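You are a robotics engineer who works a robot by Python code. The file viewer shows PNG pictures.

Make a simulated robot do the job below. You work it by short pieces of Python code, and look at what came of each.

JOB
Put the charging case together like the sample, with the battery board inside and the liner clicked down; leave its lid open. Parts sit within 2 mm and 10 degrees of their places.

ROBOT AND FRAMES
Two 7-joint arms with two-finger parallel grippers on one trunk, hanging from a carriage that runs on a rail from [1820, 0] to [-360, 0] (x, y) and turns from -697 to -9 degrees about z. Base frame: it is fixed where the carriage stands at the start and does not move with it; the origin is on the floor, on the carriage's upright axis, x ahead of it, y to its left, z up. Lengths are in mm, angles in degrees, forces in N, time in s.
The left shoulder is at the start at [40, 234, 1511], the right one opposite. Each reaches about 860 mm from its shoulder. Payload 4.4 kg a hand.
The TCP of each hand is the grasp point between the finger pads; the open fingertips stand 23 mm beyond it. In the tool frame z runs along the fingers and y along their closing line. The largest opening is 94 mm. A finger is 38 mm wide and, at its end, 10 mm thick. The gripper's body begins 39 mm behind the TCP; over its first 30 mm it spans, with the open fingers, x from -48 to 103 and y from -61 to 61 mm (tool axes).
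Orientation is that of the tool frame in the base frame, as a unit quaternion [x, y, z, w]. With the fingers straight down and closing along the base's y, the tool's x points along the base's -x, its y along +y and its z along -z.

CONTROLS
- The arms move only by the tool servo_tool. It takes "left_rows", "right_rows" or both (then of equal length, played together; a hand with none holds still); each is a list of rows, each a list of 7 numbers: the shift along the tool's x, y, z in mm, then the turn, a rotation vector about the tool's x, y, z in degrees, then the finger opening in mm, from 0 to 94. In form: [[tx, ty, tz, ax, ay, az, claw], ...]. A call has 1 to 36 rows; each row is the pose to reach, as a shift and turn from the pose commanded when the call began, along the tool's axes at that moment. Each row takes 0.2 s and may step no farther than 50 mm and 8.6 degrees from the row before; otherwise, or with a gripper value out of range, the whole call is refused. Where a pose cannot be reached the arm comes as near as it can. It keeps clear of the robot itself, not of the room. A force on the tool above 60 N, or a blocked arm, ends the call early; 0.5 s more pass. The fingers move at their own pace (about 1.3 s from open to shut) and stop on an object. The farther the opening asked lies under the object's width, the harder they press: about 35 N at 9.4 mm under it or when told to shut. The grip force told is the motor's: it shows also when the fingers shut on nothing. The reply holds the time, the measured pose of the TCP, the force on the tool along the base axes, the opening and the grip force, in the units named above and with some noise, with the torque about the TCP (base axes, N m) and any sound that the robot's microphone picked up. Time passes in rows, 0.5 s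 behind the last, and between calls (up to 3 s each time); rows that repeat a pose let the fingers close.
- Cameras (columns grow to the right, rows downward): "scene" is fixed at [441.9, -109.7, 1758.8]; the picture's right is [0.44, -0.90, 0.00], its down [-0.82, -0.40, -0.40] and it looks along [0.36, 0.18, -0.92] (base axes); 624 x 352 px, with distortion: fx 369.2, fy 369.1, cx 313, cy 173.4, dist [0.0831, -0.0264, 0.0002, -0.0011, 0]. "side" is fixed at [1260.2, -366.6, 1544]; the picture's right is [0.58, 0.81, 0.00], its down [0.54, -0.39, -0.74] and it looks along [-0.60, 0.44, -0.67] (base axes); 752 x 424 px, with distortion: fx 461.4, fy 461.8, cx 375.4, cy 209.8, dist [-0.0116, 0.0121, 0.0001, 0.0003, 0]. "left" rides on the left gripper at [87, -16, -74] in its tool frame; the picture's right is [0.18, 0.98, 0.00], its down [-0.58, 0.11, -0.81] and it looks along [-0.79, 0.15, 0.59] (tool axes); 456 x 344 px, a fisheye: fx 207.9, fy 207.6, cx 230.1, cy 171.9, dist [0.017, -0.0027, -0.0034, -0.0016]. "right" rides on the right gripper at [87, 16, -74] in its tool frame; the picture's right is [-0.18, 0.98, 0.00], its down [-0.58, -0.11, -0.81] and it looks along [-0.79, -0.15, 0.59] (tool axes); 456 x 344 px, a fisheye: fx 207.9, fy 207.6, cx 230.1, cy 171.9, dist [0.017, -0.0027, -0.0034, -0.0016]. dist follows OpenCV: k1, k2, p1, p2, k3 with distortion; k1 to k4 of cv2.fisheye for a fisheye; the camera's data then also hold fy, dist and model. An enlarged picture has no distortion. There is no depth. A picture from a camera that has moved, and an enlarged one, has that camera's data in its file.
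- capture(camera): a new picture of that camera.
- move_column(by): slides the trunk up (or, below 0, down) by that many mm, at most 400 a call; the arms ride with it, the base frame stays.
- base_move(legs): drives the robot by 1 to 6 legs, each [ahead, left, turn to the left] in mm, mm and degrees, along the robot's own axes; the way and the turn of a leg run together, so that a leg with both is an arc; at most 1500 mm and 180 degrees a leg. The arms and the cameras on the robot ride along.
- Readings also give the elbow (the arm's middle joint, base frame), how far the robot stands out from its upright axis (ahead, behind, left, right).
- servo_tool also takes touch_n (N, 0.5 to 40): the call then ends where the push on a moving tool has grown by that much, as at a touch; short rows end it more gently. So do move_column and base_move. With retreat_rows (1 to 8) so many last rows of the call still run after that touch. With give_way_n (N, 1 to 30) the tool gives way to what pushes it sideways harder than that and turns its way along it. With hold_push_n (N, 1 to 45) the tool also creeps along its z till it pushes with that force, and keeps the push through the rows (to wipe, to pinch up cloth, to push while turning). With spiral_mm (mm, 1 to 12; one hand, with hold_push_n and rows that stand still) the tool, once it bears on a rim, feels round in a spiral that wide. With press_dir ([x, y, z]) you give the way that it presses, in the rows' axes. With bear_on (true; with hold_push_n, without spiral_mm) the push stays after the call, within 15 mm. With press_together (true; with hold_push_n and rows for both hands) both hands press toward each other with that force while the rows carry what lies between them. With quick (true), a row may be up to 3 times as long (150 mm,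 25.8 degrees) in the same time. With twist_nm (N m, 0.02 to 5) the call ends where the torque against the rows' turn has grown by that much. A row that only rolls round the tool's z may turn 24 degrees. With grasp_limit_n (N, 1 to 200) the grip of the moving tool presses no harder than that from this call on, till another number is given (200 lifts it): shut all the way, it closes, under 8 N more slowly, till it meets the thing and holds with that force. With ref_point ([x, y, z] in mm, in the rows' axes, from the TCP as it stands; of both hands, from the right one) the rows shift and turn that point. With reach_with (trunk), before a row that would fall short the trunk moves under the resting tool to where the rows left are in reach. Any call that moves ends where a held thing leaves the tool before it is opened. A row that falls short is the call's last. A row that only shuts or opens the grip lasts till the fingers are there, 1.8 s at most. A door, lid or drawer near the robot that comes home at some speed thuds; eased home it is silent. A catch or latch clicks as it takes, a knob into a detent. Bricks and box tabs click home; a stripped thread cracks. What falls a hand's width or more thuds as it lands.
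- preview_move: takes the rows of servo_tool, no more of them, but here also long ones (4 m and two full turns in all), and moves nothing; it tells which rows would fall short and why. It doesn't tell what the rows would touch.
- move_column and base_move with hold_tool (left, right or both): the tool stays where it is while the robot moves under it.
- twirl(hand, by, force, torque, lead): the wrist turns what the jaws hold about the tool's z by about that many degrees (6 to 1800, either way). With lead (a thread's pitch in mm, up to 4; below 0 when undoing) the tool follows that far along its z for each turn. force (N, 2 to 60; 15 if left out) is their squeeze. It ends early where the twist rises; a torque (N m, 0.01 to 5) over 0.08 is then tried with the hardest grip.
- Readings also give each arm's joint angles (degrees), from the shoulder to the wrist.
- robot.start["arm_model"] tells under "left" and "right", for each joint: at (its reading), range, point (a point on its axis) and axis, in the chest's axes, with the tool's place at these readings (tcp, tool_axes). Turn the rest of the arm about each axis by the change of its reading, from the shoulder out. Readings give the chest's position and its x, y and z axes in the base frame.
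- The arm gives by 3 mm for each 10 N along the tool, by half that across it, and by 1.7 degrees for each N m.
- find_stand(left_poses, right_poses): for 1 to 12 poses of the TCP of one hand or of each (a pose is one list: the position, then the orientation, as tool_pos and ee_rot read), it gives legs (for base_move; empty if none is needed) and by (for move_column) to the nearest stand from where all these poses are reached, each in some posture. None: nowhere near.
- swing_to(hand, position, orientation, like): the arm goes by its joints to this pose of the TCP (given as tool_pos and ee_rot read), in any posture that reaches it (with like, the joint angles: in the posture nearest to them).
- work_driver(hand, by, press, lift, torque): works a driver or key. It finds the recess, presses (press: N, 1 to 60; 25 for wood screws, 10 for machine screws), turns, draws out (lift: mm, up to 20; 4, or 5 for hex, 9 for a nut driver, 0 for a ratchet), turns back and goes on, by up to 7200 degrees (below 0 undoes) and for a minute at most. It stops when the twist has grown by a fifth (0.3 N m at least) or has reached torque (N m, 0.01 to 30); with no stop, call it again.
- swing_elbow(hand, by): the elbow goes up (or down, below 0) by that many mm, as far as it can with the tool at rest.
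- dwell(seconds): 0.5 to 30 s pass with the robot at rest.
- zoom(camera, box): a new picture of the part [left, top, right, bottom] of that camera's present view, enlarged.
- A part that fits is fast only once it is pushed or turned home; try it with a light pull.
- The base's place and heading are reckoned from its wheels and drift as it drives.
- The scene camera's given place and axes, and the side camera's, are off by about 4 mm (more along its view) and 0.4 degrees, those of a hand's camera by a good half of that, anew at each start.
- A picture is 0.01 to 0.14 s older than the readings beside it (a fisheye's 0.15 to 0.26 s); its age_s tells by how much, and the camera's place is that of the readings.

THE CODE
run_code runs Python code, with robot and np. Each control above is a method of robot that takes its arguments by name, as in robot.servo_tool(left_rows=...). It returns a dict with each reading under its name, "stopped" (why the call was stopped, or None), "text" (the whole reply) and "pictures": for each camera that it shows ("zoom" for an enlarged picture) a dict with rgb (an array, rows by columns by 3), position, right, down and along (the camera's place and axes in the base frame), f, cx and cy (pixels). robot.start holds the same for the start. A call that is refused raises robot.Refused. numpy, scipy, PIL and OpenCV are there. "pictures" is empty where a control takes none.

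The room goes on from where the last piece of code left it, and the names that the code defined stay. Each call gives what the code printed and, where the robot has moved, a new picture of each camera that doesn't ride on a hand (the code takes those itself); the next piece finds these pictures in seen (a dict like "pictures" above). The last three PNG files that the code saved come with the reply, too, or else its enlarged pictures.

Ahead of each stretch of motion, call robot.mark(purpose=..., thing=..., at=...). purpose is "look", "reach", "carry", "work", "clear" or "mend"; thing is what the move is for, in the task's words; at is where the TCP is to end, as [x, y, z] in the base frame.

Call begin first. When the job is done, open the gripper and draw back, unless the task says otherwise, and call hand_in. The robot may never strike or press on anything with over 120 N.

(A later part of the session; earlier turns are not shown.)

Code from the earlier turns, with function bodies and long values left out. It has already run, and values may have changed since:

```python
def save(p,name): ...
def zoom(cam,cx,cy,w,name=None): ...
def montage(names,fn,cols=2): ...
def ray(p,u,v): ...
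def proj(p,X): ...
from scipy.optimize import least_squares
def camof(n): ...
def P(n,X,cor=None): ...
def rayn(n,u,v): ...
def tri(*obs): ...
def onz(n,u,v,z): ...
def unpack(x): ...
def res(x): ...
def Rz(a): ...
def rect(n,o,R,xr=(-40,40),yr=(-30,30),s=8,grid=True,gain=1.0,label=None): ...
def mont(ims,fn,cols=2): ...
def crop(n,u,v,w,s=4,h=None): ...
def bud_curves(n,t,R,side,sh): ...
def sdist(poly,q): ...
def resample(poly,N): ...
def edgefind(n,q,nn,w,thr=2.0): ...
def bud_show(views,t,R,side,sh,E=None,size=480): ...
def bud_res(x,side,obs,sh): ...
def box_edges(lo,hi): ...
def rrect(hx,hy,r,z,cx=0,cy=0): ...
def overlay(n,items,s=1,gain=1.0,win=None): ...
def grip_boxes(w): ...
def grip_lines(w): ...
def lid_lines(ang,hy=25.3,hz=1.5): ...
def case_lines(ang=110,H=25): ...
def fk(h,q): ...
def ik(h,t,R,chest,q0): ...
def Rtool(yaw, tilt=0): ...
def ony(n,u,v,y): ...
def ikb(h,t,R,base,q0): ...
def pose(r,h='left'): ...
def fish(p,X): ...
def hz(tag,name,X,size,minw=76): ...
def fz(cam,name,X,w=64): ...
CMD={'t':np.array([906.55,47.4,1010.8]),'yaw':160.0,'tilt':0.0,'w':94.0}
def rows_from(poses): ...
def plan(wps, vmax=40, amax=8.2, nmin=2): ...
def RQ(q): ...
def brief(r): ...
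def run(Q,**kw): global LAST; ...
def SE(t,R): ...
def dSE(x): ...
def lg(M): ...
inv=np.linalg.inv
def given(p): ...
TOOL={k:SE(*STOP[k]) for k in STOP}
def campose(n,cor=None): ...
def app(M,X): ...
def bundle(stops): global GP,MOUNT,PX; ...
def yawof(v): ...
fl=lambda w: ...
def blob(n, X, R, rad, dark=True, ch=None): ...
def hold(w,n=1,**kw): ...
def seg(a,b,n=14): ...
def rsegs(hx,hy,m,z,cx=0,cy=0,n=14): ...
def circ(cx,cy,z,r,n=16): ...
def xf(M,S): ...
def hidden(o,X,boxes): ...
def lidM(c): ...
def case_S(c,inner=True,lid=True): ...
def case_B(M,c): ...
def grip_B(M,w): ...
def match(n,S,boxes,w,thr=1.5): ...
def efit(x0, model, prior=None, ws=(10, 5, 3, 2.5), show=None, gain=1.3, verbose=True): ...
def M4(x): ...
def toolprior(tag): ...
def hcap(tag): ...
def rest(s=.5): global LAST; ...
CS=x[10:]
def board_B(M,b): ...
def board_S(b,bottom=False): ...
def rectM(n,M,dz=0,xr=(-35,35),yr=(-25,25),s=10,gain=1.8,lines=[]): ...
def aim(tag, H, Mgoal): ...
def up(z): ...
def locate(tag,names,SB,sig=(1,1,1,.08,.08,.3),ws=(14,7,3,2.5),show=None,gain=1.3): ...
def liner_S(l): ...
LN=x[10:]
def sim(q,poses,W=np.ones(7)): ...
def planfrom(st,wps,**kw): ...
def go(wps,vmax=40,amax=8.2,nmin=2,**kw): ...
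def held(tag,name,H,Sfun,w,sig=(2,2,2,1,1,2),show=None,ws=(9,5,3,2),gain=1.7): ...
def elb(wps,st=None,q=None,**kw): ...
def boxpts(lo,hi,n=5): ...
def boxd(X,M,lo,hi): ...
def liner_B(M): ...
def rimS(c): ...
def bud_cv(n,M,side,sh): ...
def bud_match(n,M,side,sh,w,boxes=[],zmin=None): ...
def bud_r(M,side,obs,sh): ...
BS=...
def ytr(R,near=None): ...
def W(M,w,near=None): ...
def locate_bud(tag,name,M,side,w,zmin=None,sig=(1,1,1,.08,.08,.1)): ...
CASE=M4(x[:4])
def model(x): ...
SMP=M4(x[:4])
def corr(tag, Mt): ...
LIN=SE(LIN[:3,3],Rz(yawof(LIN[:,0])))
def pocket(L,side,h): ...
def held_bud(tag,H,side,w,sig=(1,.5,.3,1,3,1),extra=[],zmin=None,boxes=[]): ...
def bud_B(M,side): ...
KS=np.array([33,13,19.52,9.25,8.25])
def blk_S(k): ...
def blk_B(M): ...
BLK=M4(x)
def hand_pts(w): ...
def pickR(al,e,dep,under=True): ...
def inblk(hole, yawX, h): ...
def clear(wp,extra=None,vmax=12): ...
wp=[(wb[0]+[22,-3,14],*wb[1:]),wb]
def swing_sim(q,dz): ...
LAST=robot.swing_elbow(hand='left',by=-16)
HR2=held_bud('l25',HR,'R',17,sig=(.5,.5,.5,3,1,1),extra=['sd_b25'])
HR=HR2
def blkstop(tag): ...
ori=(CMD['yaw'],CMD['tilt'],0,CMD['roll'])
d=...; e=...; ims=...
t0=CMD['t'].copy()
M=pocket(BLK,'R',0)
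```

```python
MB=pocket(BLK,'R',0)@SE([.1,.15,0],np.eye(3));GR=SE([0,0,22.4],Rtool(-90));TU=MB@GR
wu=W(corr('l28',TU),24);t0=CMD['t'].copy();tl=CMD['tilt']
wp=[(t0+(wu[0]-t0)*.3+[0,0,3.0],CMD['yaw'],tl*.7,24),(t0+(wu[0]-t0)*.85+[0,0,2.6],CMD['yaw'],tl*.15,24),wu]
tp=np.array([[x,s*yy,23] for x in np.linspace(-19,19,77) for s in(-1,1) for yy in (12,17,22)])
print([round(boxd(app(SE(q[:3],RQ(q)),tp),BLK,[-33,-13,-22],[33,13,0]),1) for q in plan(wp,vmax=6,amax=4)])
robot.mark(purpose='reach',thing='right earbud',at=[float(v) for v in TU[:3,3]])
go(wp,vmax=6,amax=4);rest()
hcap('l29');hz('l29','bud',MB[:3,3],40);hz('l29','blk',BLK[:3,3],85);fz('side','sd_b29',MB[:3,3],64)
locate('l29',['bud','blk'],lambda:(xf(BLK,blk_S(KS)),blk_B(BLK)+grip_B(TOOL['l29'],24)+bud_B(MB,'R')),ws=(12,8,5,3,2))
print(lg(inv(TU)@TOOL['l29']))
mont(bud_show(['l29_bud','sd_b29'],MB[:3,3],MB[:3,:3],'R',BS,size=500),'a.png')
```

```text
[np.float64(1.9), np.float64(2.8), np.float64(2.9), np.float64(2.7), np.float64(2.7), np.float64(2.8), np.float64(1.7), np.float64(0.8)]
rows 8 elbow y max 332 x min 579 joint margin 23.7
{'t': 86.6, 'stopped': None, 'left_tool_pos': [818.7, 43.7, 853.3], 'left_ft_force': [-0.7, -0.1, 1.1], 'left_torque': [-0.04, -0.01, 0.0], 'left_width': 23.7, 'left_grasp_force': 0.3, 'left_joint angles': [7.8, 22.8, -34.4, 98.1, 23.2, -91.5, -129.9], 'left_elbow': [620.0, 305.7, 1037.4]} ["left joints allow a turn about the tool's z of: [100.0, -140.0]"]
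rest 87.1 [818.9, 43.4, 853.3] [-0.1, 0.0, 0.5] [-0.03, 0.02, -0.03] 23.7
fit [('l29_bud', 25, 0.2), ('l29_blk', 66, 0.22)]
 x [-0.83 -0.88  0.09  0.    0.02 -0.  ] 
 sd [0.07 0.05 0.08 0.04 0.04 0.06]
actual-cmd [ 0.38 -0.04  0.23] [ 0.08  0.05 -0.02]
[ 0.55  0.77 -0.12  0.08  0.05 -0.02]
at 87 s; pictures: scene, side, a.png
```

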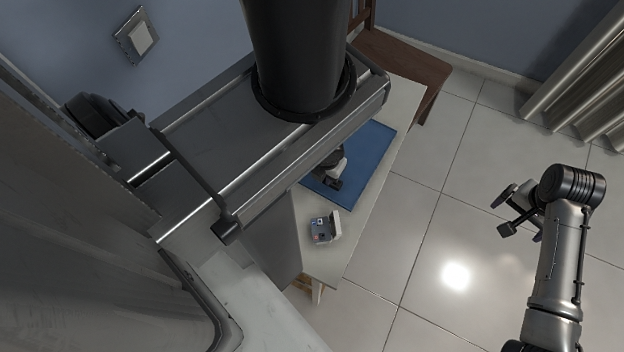

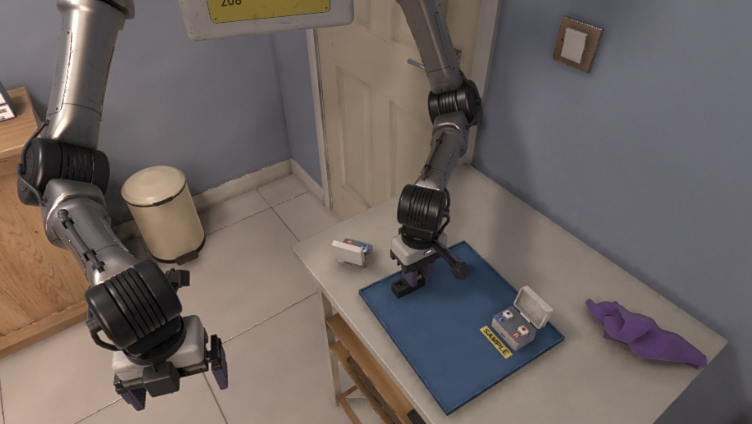

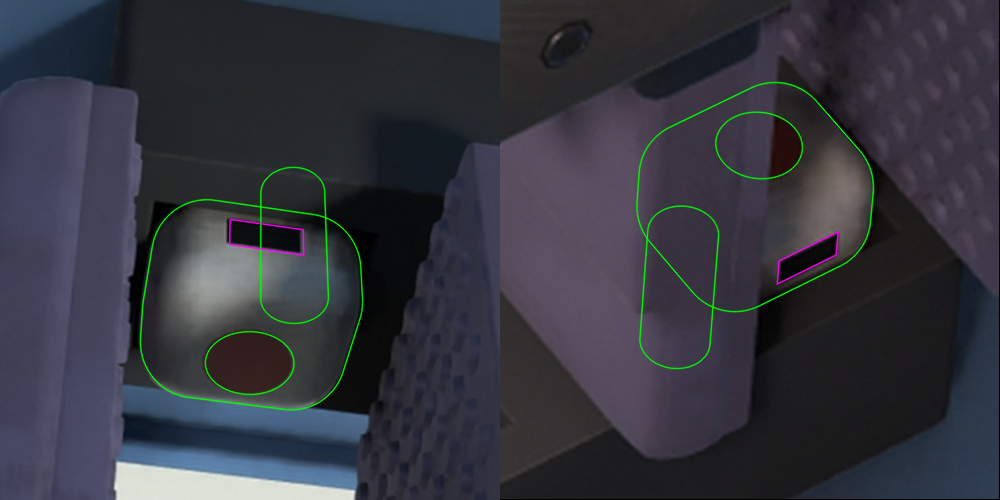

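```python
t0=CMD['t']+CMD['R']@[0,-.6,.2]
run(np.array([[*t0,CMD['yaw'],0,w,0] for w in (24,0)]),grasp_limit_n=14)
assert 15.5<LAST['left_width']<18
HBR=inv(GR@SE([.55,0,0.05],np.eye(3)))
Tg=pocket(LIN,'R',22.5)@inv(HBR);Tg[:3,3]-=[-.7,0,.3]
wp=[(t0+[0,0,12],CMD['yaw'],0,0),(t0+[0,0,27],CMD['yaw'],0,0),([790,46,893],15,0,0),([665,15,893],112,0,0),(Tg[:3,3]+CASE[:3,:3]@[-2,-7,12],123.5,0,0),W(Tg,0,120)]
o=elb(wp,vmax=16,amax=8.5);clear(wp,extra=app(HBR,boxpts([-9,-8,-20.5],[9,8,6])),vmax=16)
Q=plan(wp,16,8.5);print(robot.preview_move(left_rows=rows_from([(q[:3],RQ(q),q[5]) for q in Q]))['text'])
```

```text
{'t': 88.2, 'stopped': None, 'left_tool_pos': [819.0, 43.7, 853.3], 'left_ft_force': [-0.2, 1.6, -0.4], 'left_torque': [-0.03, 0.0, -0.02], 'left_width': 16.9, 'left_grasp_force': 11.6, 'left_joint angles': [7.8, 22.9, -34.4, 98.1, 23.2, -91.4, -129.9], 'left_elbow': [620.0, 305.7, 1037.4]} ["left joints allow a turn about the tool's z of: [100.0, -140.0]"]
n 21 ymax 307.0 handle 137.0 end [ -21.  -17.  -14.  112.  -20.  -94.  -30.  374.  132. 1038.]
lid [69, 75, 82, 79, 76, 73, 69, 66, 62, 59, 55, 52, 48, 45, 42, 40, 38, 36, 35, 34, 34, 34, 34, 35, 36, 37, 38, 39, 40, 40, 40, 40, 36, 30, 20, 14, 11]
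budL [95, 97, 98, 94, 91, 88, 84, 81, 77, 73, 69, 65, 61, 56, 50, 45, 40, 36, 32, 29, 26, 24, 22, 20, 20, 20, 20, 20, 21, 21, 20, 20, 18, 17, 20, 20, 18]
blk [0, 0, 13, 17, 19, 20, 21, 22, 25, 28, 32, 37, 42, 47, 52, 57, 61, 66, 71, 77, 82, 88, 93, 99, 104, 107, 110, 112, 114, 116, 118, 119, 119, 119, 119, 116, 115]
smp [113, 120, 127, 128, 129, 131, 134, 139, 142, 146, 152, 158, 166, 175, 185, 195, 206, 218, 230, 234, 239, 244, 250, 255, 260, 266, 271, 277, 282, 285, 287, 288, 290, 292, 295, 293, 292]
mat [9, 22, 35, 39, 41, 42, 43, 43, 43, 43, 43, 43, 43, 44, 46, 49, 52, 55, 59, 64, 68, 72, 77, 82, 86, 89, 92, 95, 98, 99, 101, 102, 101, 100, 97, 91, 88]
every row is in reach
at 88 s; pictures: scene, side
```

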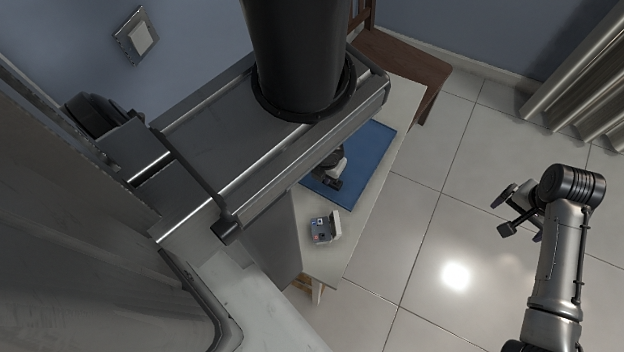

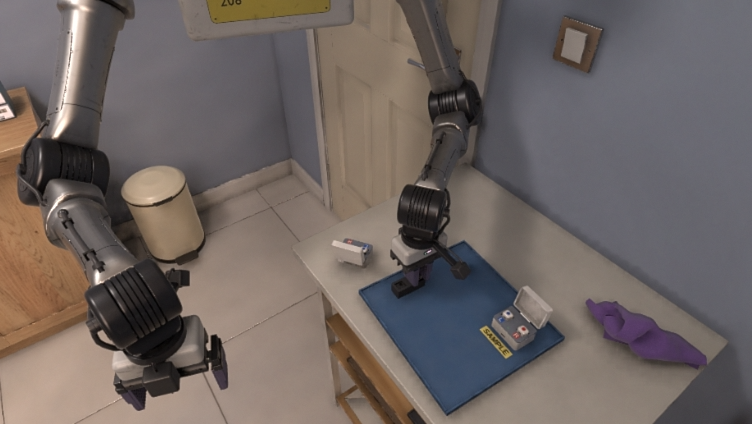

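```python
sv=dict(CMD);CMD['t']=t0+[0,0,25];Q=plan([(t0+[-3,0,32],CMD['yaw']+2,0,0)]+wp[2:],16,8.5);CMD.update(sv)
Q=np.r_[np.array([[*(t0+[0,0,dz]),CMD['yaw'],0,0,0] for dz in (3,9,17,25)]),Q]
robot.mark(purpose='carry',thing='right earbud',at=[float(v) for v in Tg[:3,3]-[0,0,22]])
run(Q);rest()
hcap('l30');hz('l30','bud',app(pocket(LIN,'R',10),[0,0,0]),40);hz('l30','liner',LIN[:3,3],85)
ims=[];ML=pocket(LIN,'L',0)
locate('l30',['bud','liner'],lambda:(xf(LIN,liner_S(LN)),grip_B(TOOL['l30'],17)+bud_B(TOOL['l30']@HBR,'R')+bud_B(ML,'L')),show=ims,ws=(14,8,5,3,2),gain=1.7)
HBR=held_bud('l30',HBR,'R',17,sig=(.5,.5,.3,3,1,1))
M=TOOL['l30']@HBR;print(lg(inv(pocket(LIN,'R',0))@M),'tip',app(inv(pocket(LIN,'R',0))@M,[-4.5,3.5,-20.4]))
mont(ims+bud_show(['l30_bud'],M[:3,3],M[:3,:3],'R',BS,size=684)+[rectM('l30_bud',LIN,-5,(5,32),(-12,14),24,lines=[circ(15.02,3.5,0,3.6)[:,:3],rrect(9.25,8.25,.01,0,19.52)])],'a.png')
```

```text
{'t': 93.1, 'stopped': None, 'left_tool_pos': [662.8, -20.3, 870.8], 'left_ft_force': [0.1, 0.9, 0.0], 'left_torque': [0.01, 0.01, -0.01], 'left_width': 16.5, 'left_grasp_force': 11.5, 'left_joint angles': [-18.3, -8.5, -20.5, 112.1, -14.3, -97.4, -20.9], 'left_elbow': [399.7, 174.7, 1020.9]} ["left joints allow a turn about the tool's z of: [260.0, 0.0]"]
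rest 93.6 [662.7, -20.3, 871.0] [-0.4, -0.9, 0.2] [-0.01, 0.0, -0.02] 16.5
fit [('l30_bud', 50, 0.55), ('l30_liner', 86, 0.28)]
 x [ 0.51 -0.74 -0.07 -0.   -0.    0.01] 
 sd [0.07 0.04 0.11 0.04 0.04 0.06]
actual-cmd [-0.94  0.27 -0.08] [-0.04  0.07  0.06]
held [-0.11 -0.2   0.76  0.24 -1.03 -0.16] 0.3818017764772452 [0.04 0.17 0.17 0.18 0.13 0.43] {'l30_bud': [24, 13, 24]}
[-0.08 -0.59 22.88  0.17 -0.99 -0.22] tip [-4.21  2.99  2.42]
at 94 s; pictures: scene, side, a.png
```

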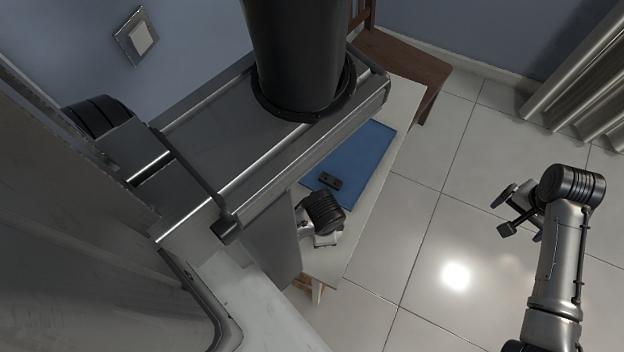

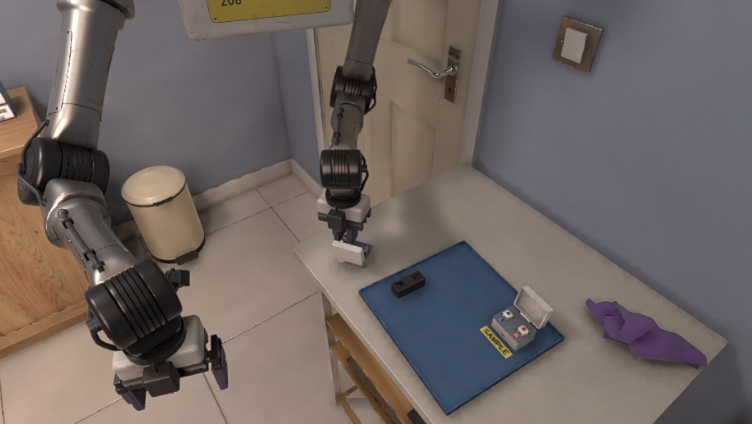

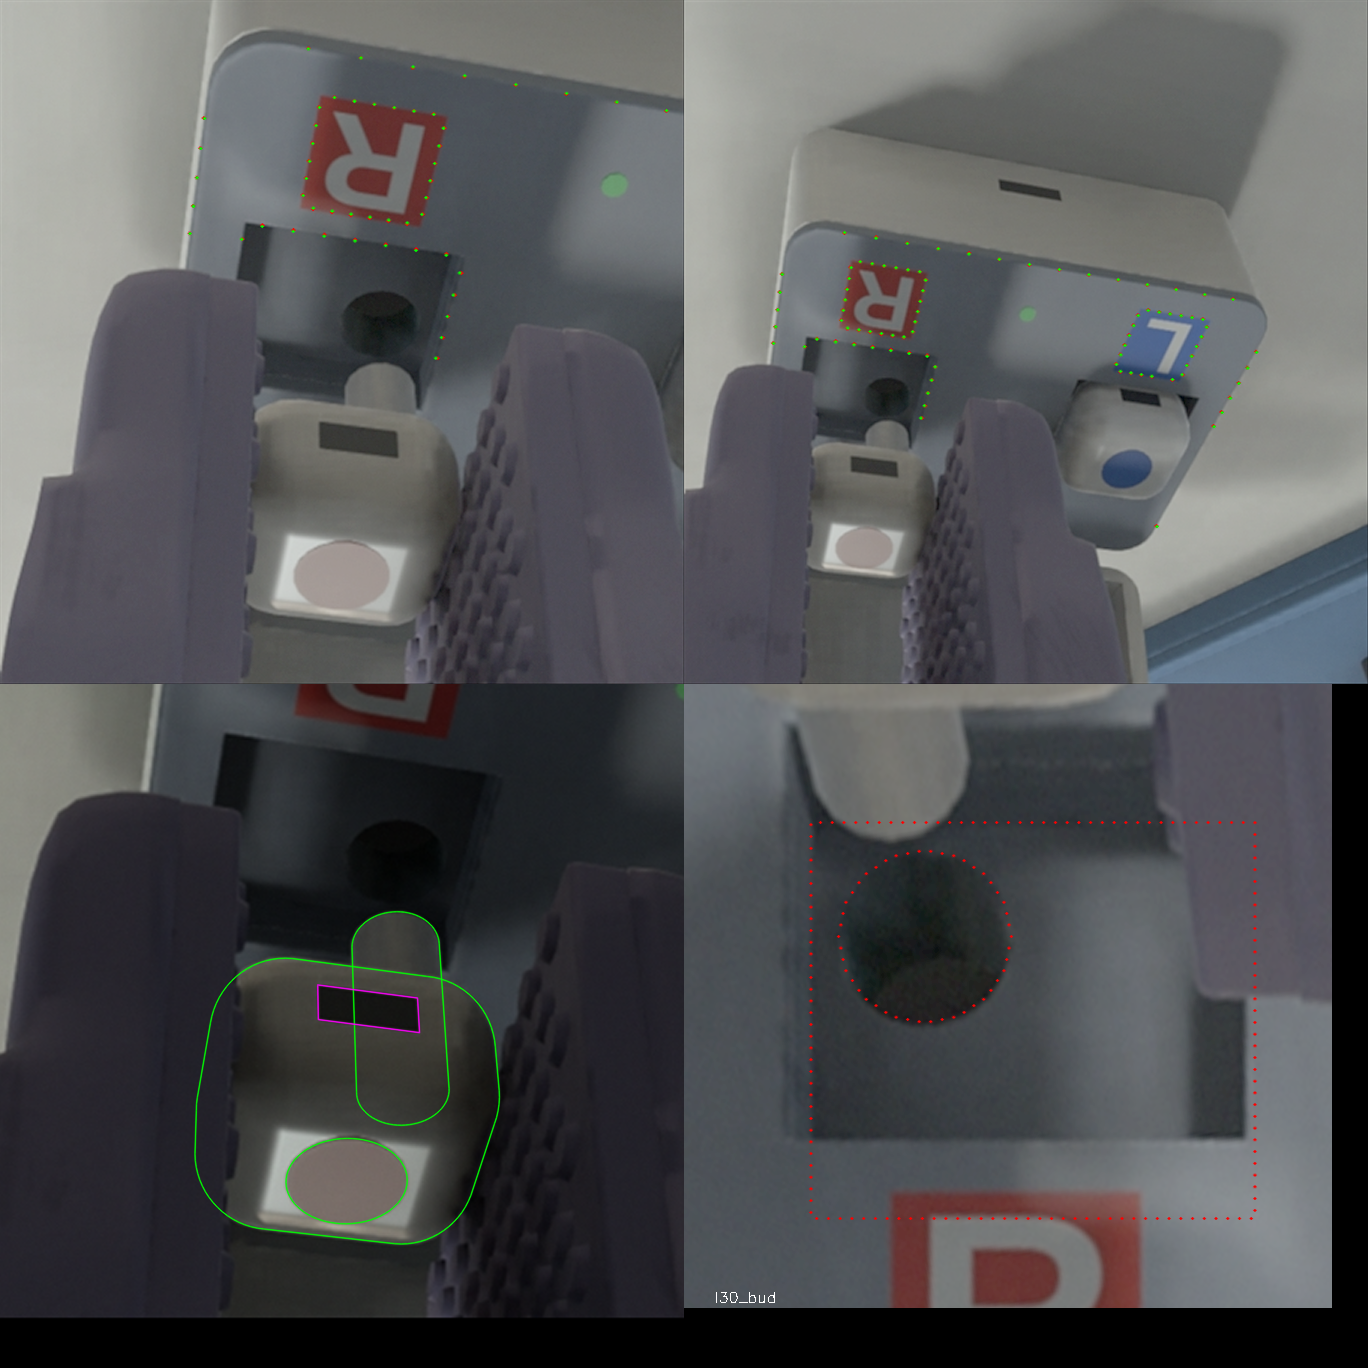

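```python
fz('side','sd_b30',M[:3,3],64)
def model(x):
    Mx=M4(x);return [('sd_b30',np.r_[xf(Mx,case_S(CS,inner=False)),xf(Mx@inv(CASE)@LIN,liner_S(LN))],case_B(Mx,CS)[:1]+grip_B(TOOL['l30'],17)+bud_B(M,'R')+bud_B(ML,'L'))]
x0=np.r_[CASE[:3,3],213.42];ims=[];efit(x0,model,lambda x:(x-x0)/[1,1,.02,1],ws=(5,3,2),show=ims)
H3=held_bud('l30',inv(GR@SE([.55,0,0.05],np.eye(3))),'R',17,sig=(.5,.5,.3,3,1,1),extra=['sd_b30'],boxes=[(CASE@lidM(CS),[-34,-25,-1],[34,25,14])])
M=TOOL['l30']@H3;print(lg(inv(pocket(LIN,'R',0))@M),'tip',app(inv(pocket(LIN,'R',0))@M,[-4.5,3.5,-20.4]))
mont(ims+bud_show(['sd_b30'],M[:3,3],M[:3,:3],'R',BS,size=500),'a.png')
```

```text
fit [('sd_b30', 79, 0.3)]
 x [679.04 -10.69 823.46 213.5 ] 
 sd [0.04 0.03 0.02 0.05]
held [-0.1  -0.2   0.75  0.21 -1.01 -0.21] 0.3166102677154638 [0.02 0.03 0.03 0.15 0.12 0.4 ] {'l30_bud': [24, 13, 24], 'sd_b30': [20, 0, 8]}
[-0.07 -0.58 22.88  0.14 -0.97 -0.26] tip [-4.2   2.99  2.41]
at 94 s; pictures: a.png
```

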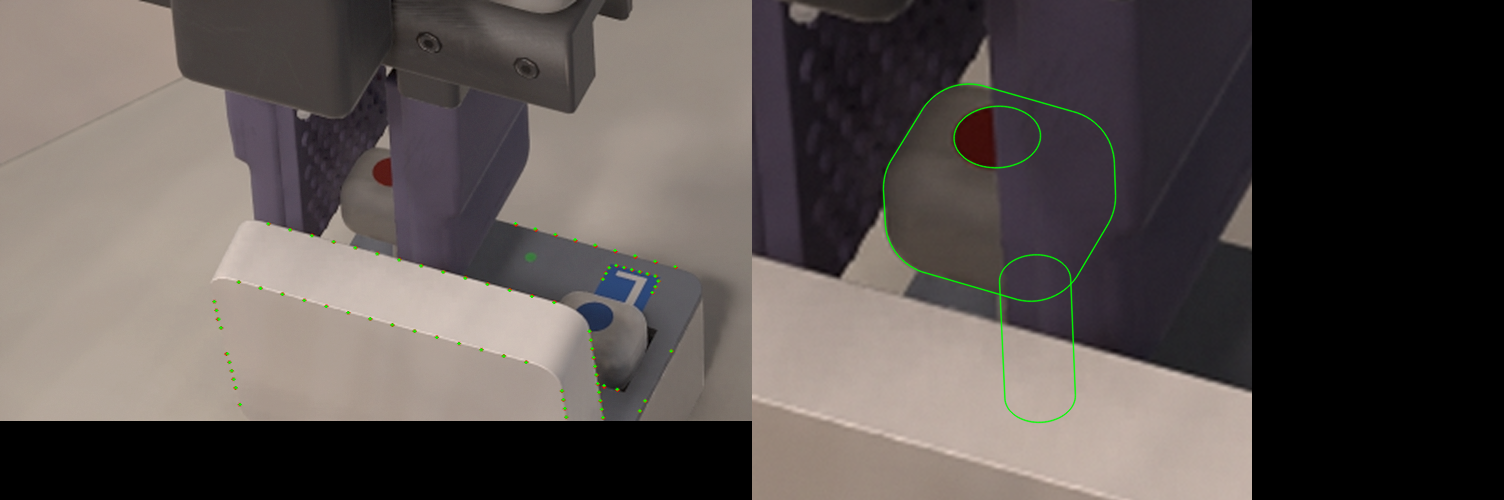

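```python
HBR=H3;t0=CMD['t'].copy();y=CMD['yaw'];d=LIN[:3,:3]@[-.1,.55,0]
r=go([(t0+d+[0,0,-3.5],y,0,0),(t0+d+[0,0,-22.3],y,0,0)],vmax=2.6,touch_n=3.5);rest()
if r['stopped']: CMD['t'][2]=LAST['left_tool_pos'][2]
hcap('l31');hz('l31','bud',app(pocket(LIN,'R',0),[0,0,0]),40);hz('l31','liner',LIN[:3,3],85)
ims=[]
locate('l31',['bud','liner'],lambda:(xf(LIN,liner_S(LN)),grip_B(TOOL['l31'],17)+bud_B(TOOL['l31']@HBR,'R')+bud_B(ML,'L')),show=ims,ws=(12,8,5,3,2),gain=1.7)
H2=held_bud('l31',HBR,'R',17,sig=(.5,.5,.3,3,1,1),zmin=LIN[2,3]+.5)
M=TOOL['l31']@H2;print(lg(inv(pocket(LIN,'R',0))@M))
mont(ims+bud_show(['l31_bud'],M[:3,3],M[:3,:3],'R',BS,size=684),'a.png')
```

```text
rows 11 elbow y max 177 x min 402 joint margin 14.5
{'t': 96.2, 'stopped': None, 'left_tool_pos': [662.7, -20.7, 849.0], 'left_ft_force': [-0.7, 0.1, 1.2], 'left_torque': [0.01, -0.02, -0.03], 'left_width': 16.5, 'left_grasp_force': 11.8, 'left_joint angles': [-18.2, -8.1, -20.0, 108.3, -13.6, -93.6, -20.3], 'left_elbow': [402.1, 177.0, 1019.7]} ["left joints allow a turn about the tool's z of: [260.0, 0.0]"]
rest 96.7 [662.7, -20.8, 849.0] [-0.3, -0.1, 0.8] [-0.07, -0.01, -0.04] 16.5
fit [('l31_bud', 33, 0.39), ('l31_liner', 69, 0.29)]
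 x [ 0.56 -0.7   0.1  -0.02 -0.01  0.23] 
 sd [0.09 0.04 0.12 0.04 0.04 0.07]
actual-cmd [-1.22  0.63 -0.28] [-0.08  0.05  0.29]
held [-0.04 -0.22  0.01 -1.36  0.09  0.14] 0.5108966493739797 [0.06 0.16 0.15 0.41 0.42 0.53] {'l31_bud': [13, 0, 24]}
[-0.19 -0.69  0.38 -1.21 -0.83 -0.37]
at 97 s; pictures: scene, side, a.png
```

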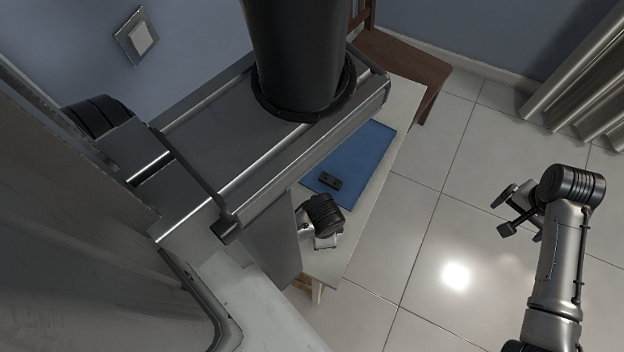

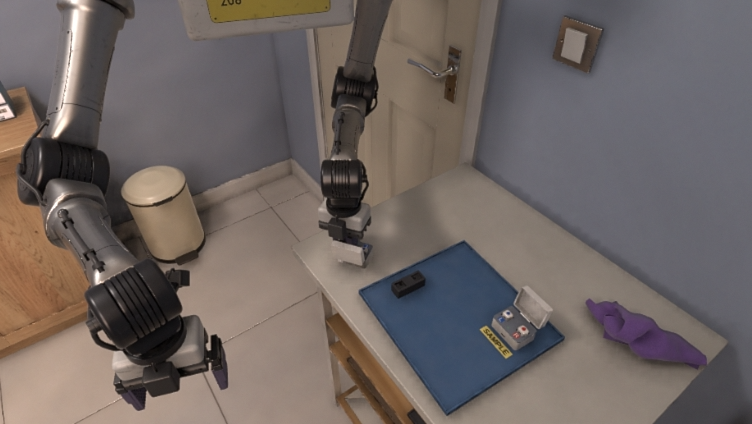

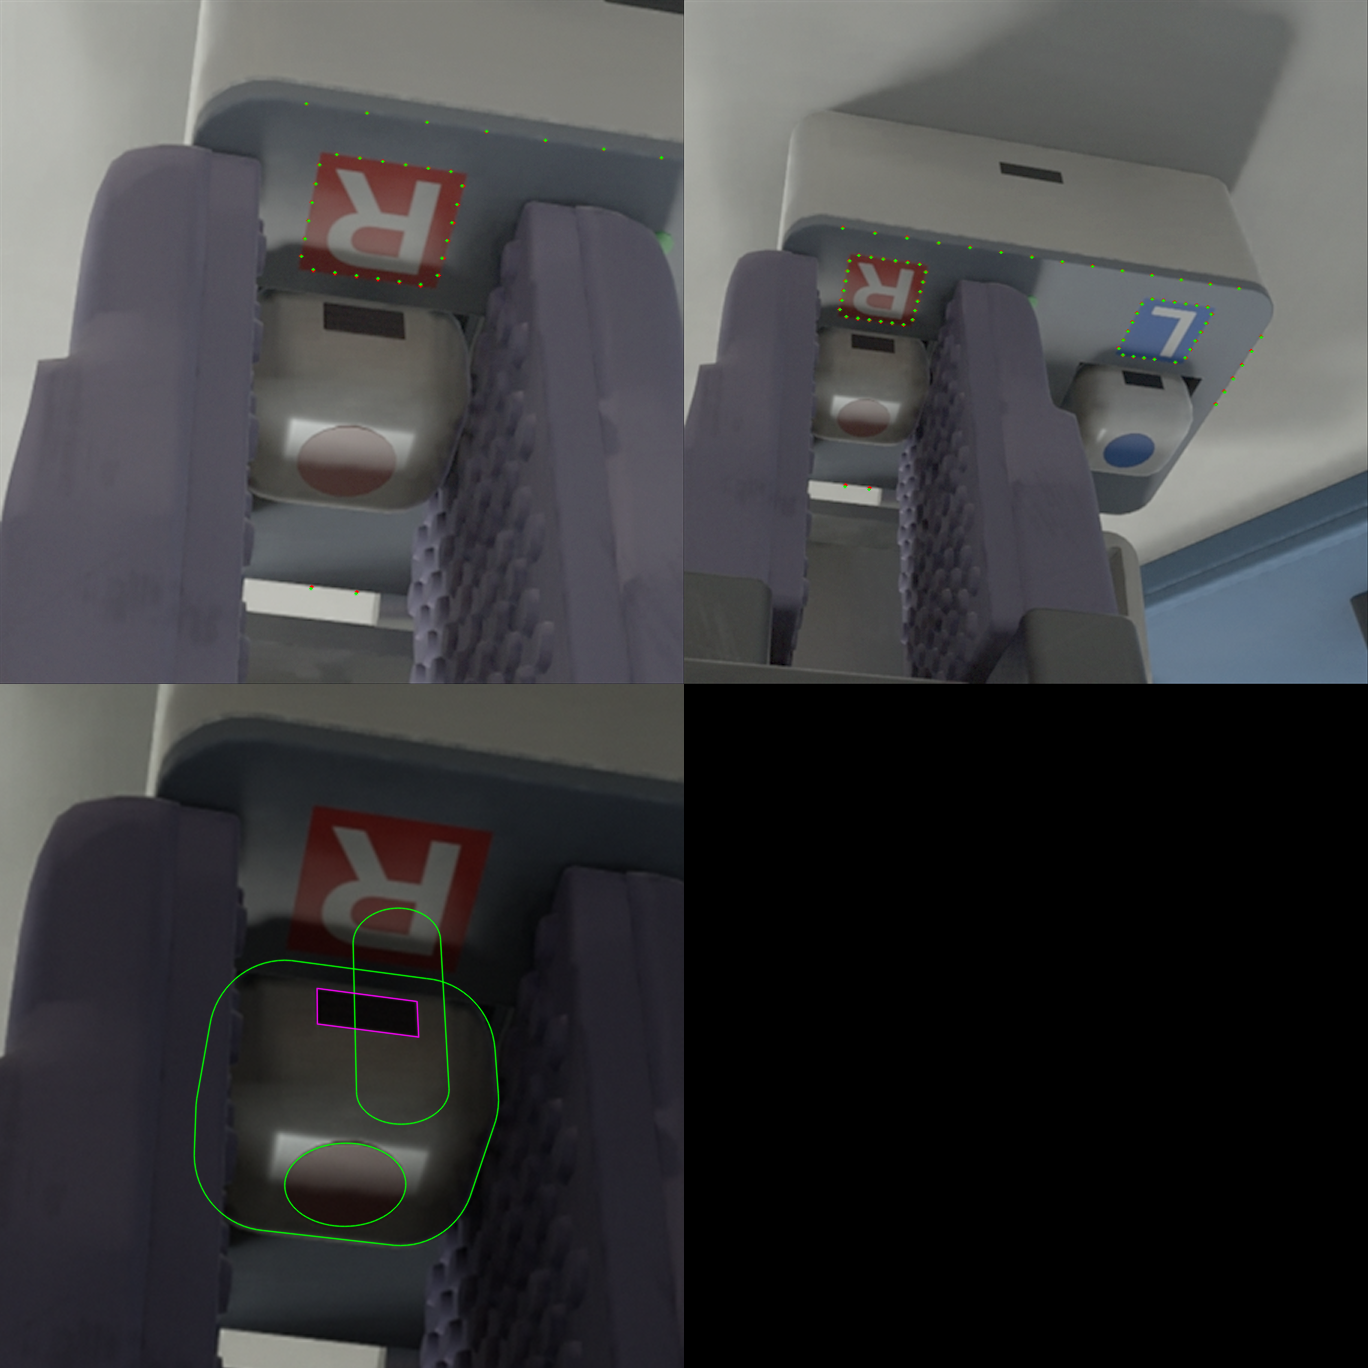

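```python
t0=CMD['t'].copy();y=CMD['yaw']
robot.mark(purpose='clear',thing='charging case',at=[700,60,945])
hold(24)
go([(t0+[0,0,22],y,0,24),(t0+[0,14,52],y,0,30),([700,60,945],y,0,70)],vmax=18);rest()
hcap('l32');hz('l32','case',LIN[:3,3],85)
fz('scene','sc_f',CASE[:3,3],54);fz('side','sd_f',CASE[:3,3]+[0,0,5],70);fz('side','sd_smpf',SMP[:3,3]+[0,10,10],110);fz('side','sd_blkf',BLK[:3,3],70)
T32=toolprior('l32');ims=[]
def model(x):
    TOOL['l32']=T32@dSE(x[10:16]);M=M4(x[:4]);L=M@dSE(x[4:10]);c=CS.copy();c[5]=x[16]
    S=np.r_[xf(M,case_S(c,inner=False)),xf(L,liner_S(LN)),xf(M,rsegs(CS[2],CS[3],6,-24.6))]
    return [(n,S,case_B(M,c)[:1]+[(M,[-32.5,-23.3,-24.3],[32.5,23.3,0])]+bud_B(pocket(L,'L',0),'L')+bud_B(pocket(L,'R',0),'R')+grip_B(TOOL['l32'],70)) for n in ['sd_f','sc_f','l32_case']]
x0=np.r_[CASE[:3,3],213.5,0,0,1.8,0,0,0,np.zeros(6),CS[5]]
x=efit(x0,model,lambda x:(x-x0)[4:16]/[.3,.3,2,1,1,.5,1,1,1,.05,.05,.1],ws=(9,5,3,2))
Lf=M4(x[:4])@dSE(x[4:10])
for sd_ in 'LR':
    M0=pocket(Lf,sd_,0);xx=np.zeros(6)
    for ww in (5,3,2):
        ob_={n:[a if k!=1 else [] for k,a in enumerate(bud_match(n,M0@dSE(xx),sd_,BS,ww,[],Lf[2,3]+.5))] for n in ['sc_f','l32_case']}
        xx=least_squares(lambda x:np.r_[bud_r(M0@dSE(x),sd_,ob_,BS),x/5],xx,loss='soft_l1',max_nfev=12).x
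    print(sd_,'off its seat',xx)
print(efit(np.r_[BLK[:3,3],85.28],lambda x:[('sd_blkf',xf(M4(x),blk_S(KS)),blk_B(M4(x)))],lambda x:np.array([(x[2]-BLK[2,3])*50]),ws=(8,4,2),verbose=False),BLK[:3,3])
mont([overlay('l32_case',[],s=1.5,gain=1.4)[::-1,::-1],overlay('sc_f',[],gain=1.5,s=1.2),overlay('sd_f',[],gain=1.2),overlay('sd_smpf',[([rrect(33,24,5,1.6)],SMP[:3,3],SMP[:3,:3],(0,255,0))],gain=1.2)],'a.png')
```

```text
{'t': 97.4, 'stopped': None, 'left_tool_pos': [662.8, -20.8, 849.0], 'left_ft_force': [-0.4, 0.4, 0.1], 'left_torque': [-0.03, -0.02, 0.0], 'left_width': 23.9, 'left_grasp_force': 0.0, 'left_joint angles': [-18.2, -8.1, -20.0, 108.3, -13.6, -93.6, -20.3], 'left_elbow': [402.1, 177.0, 1019.7]} ["left joints allow a turn about the tool's z of: [260.0, 0.0]"]
rows 11 elbow y max 209 x min 399 joint margin 3.2
{'t': 100.0, 'stopped': None, 'left_tool_pos': [700.6, 60.6, 946.4], 'left_ft_force': [-0.1, -1.2, 0.4], 'left_torque': [-0.01, 0.0, -0.02], 'left_width': 70.3, 'left_grasp_force': 0.0, 'left_joint angles': [-16.8, -2.7, -11.7, 128.0, -6.3, -111.9, -28.3], 'left_elbow': [423.9, 212.6, 1012.0]} ["left joints allow a turn about the tool's z of: [260.0, -20.0]"]
rest 100.5 [700.6, 60.6, 946.4] [0.5, -0.4, 0.4] [0.02, -0.01, 0.01] 70.3
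fit [('sd_f', 161, 0.5), ('sc_f', 190, 0.5), ('l32_case', 133, 0.21)]
 x [678.09 -11.9  823.37 213.32  -0.14   0.04   1.67  -0.86   0.     0.1    0.28  -0.77   0.83   0.04  -0.01   0.05  99.72] 
 sd [0.04 0.03 0.04 0.04 0.04 0.03 0.07 0.16 0.1  0.07 0.16 0.15 0.19 0.06 0.05 0.06 0.05]
L off its seat [-0.25 -0.3   0.28  1.23  0.17 -0.22]
R off its seat [-0.37 -0.57  0.23  1.12 -0.1  -0.11]
[816.6   25.16 829.26  85.26] [816.73  25.16 829.26]
at 101 s; pictures: scene, side, a.png
```

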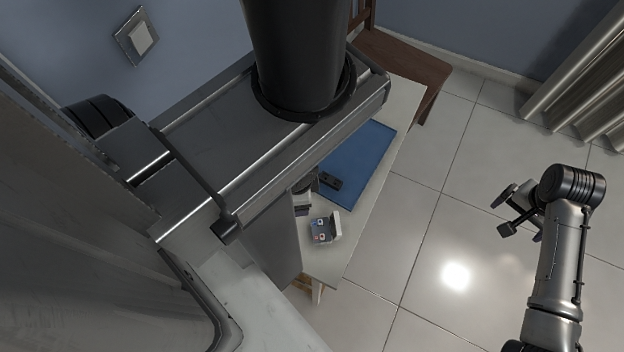

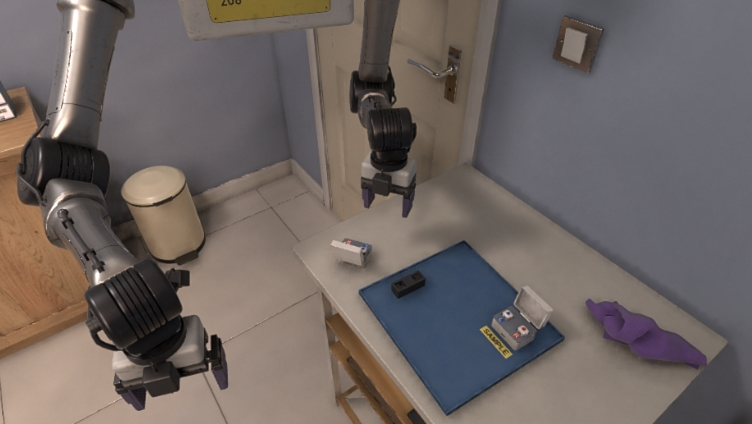

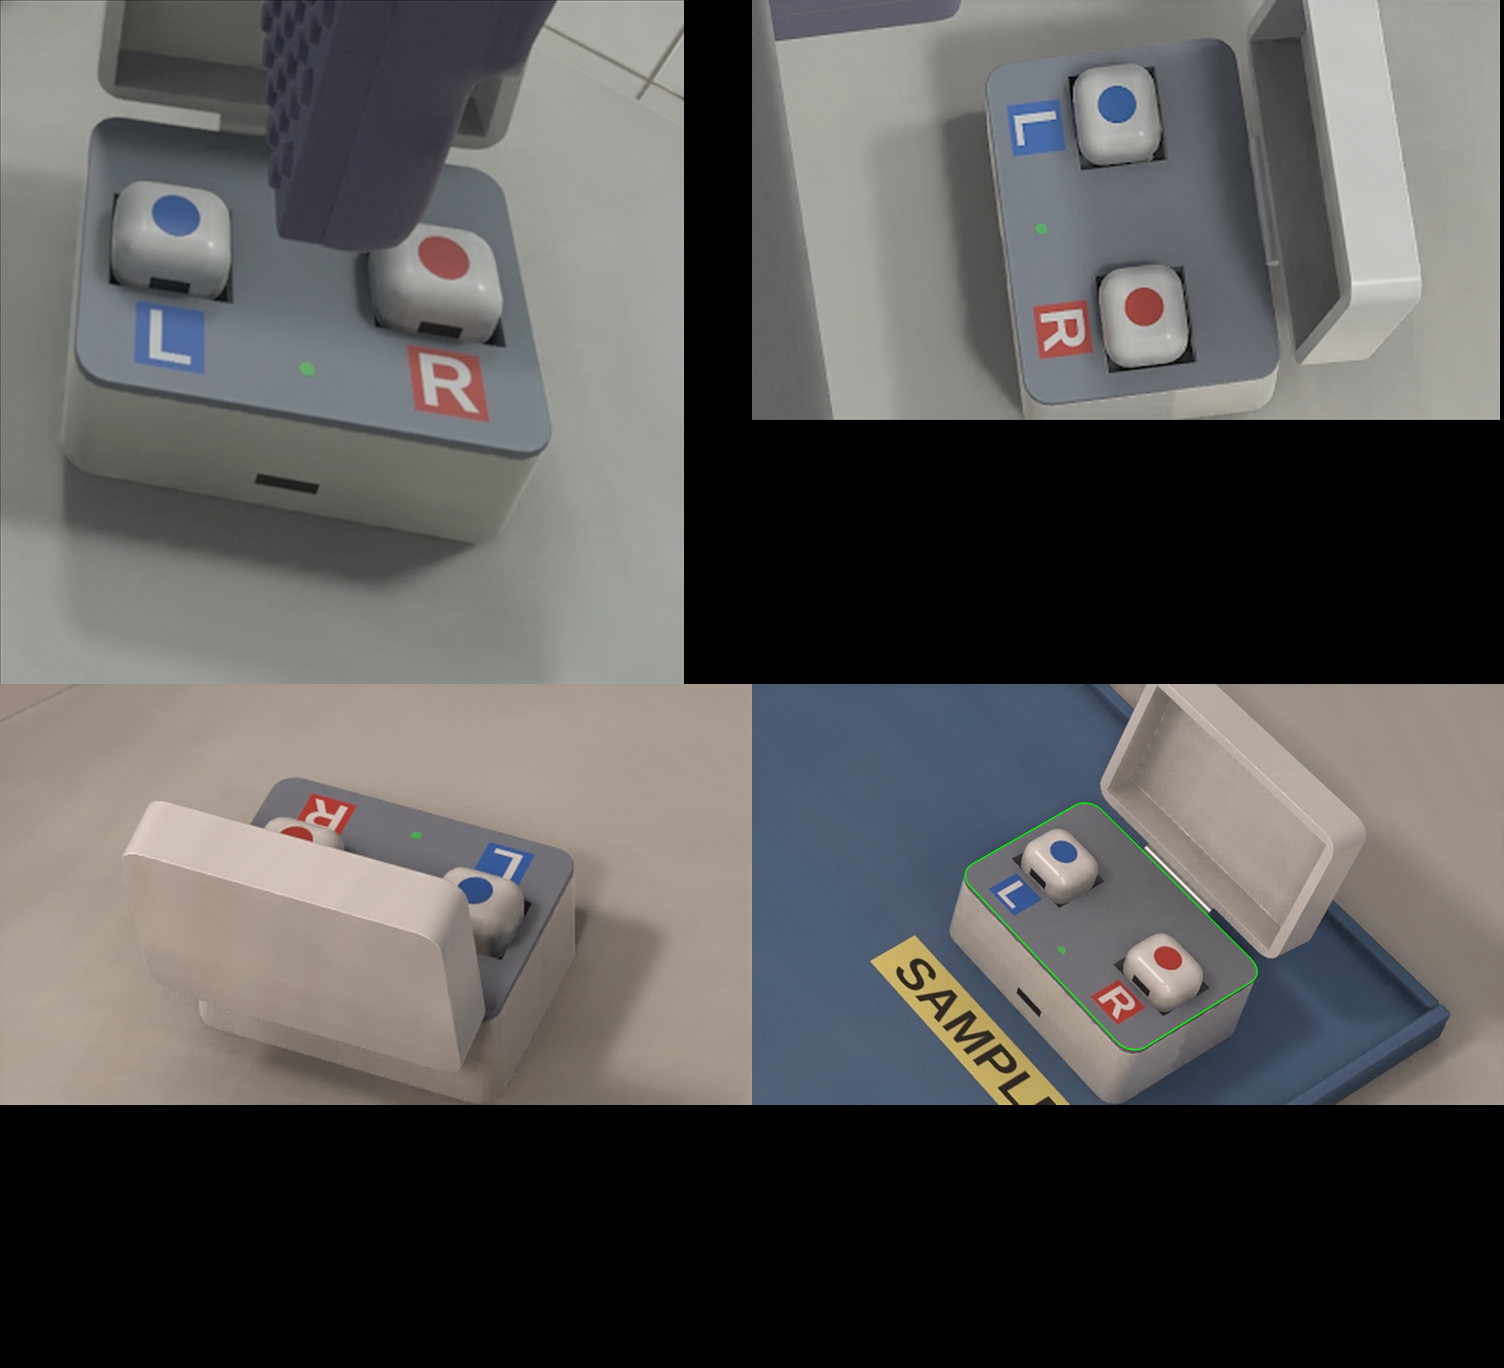

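Request:
hand_in()

```text
Handed in.
```

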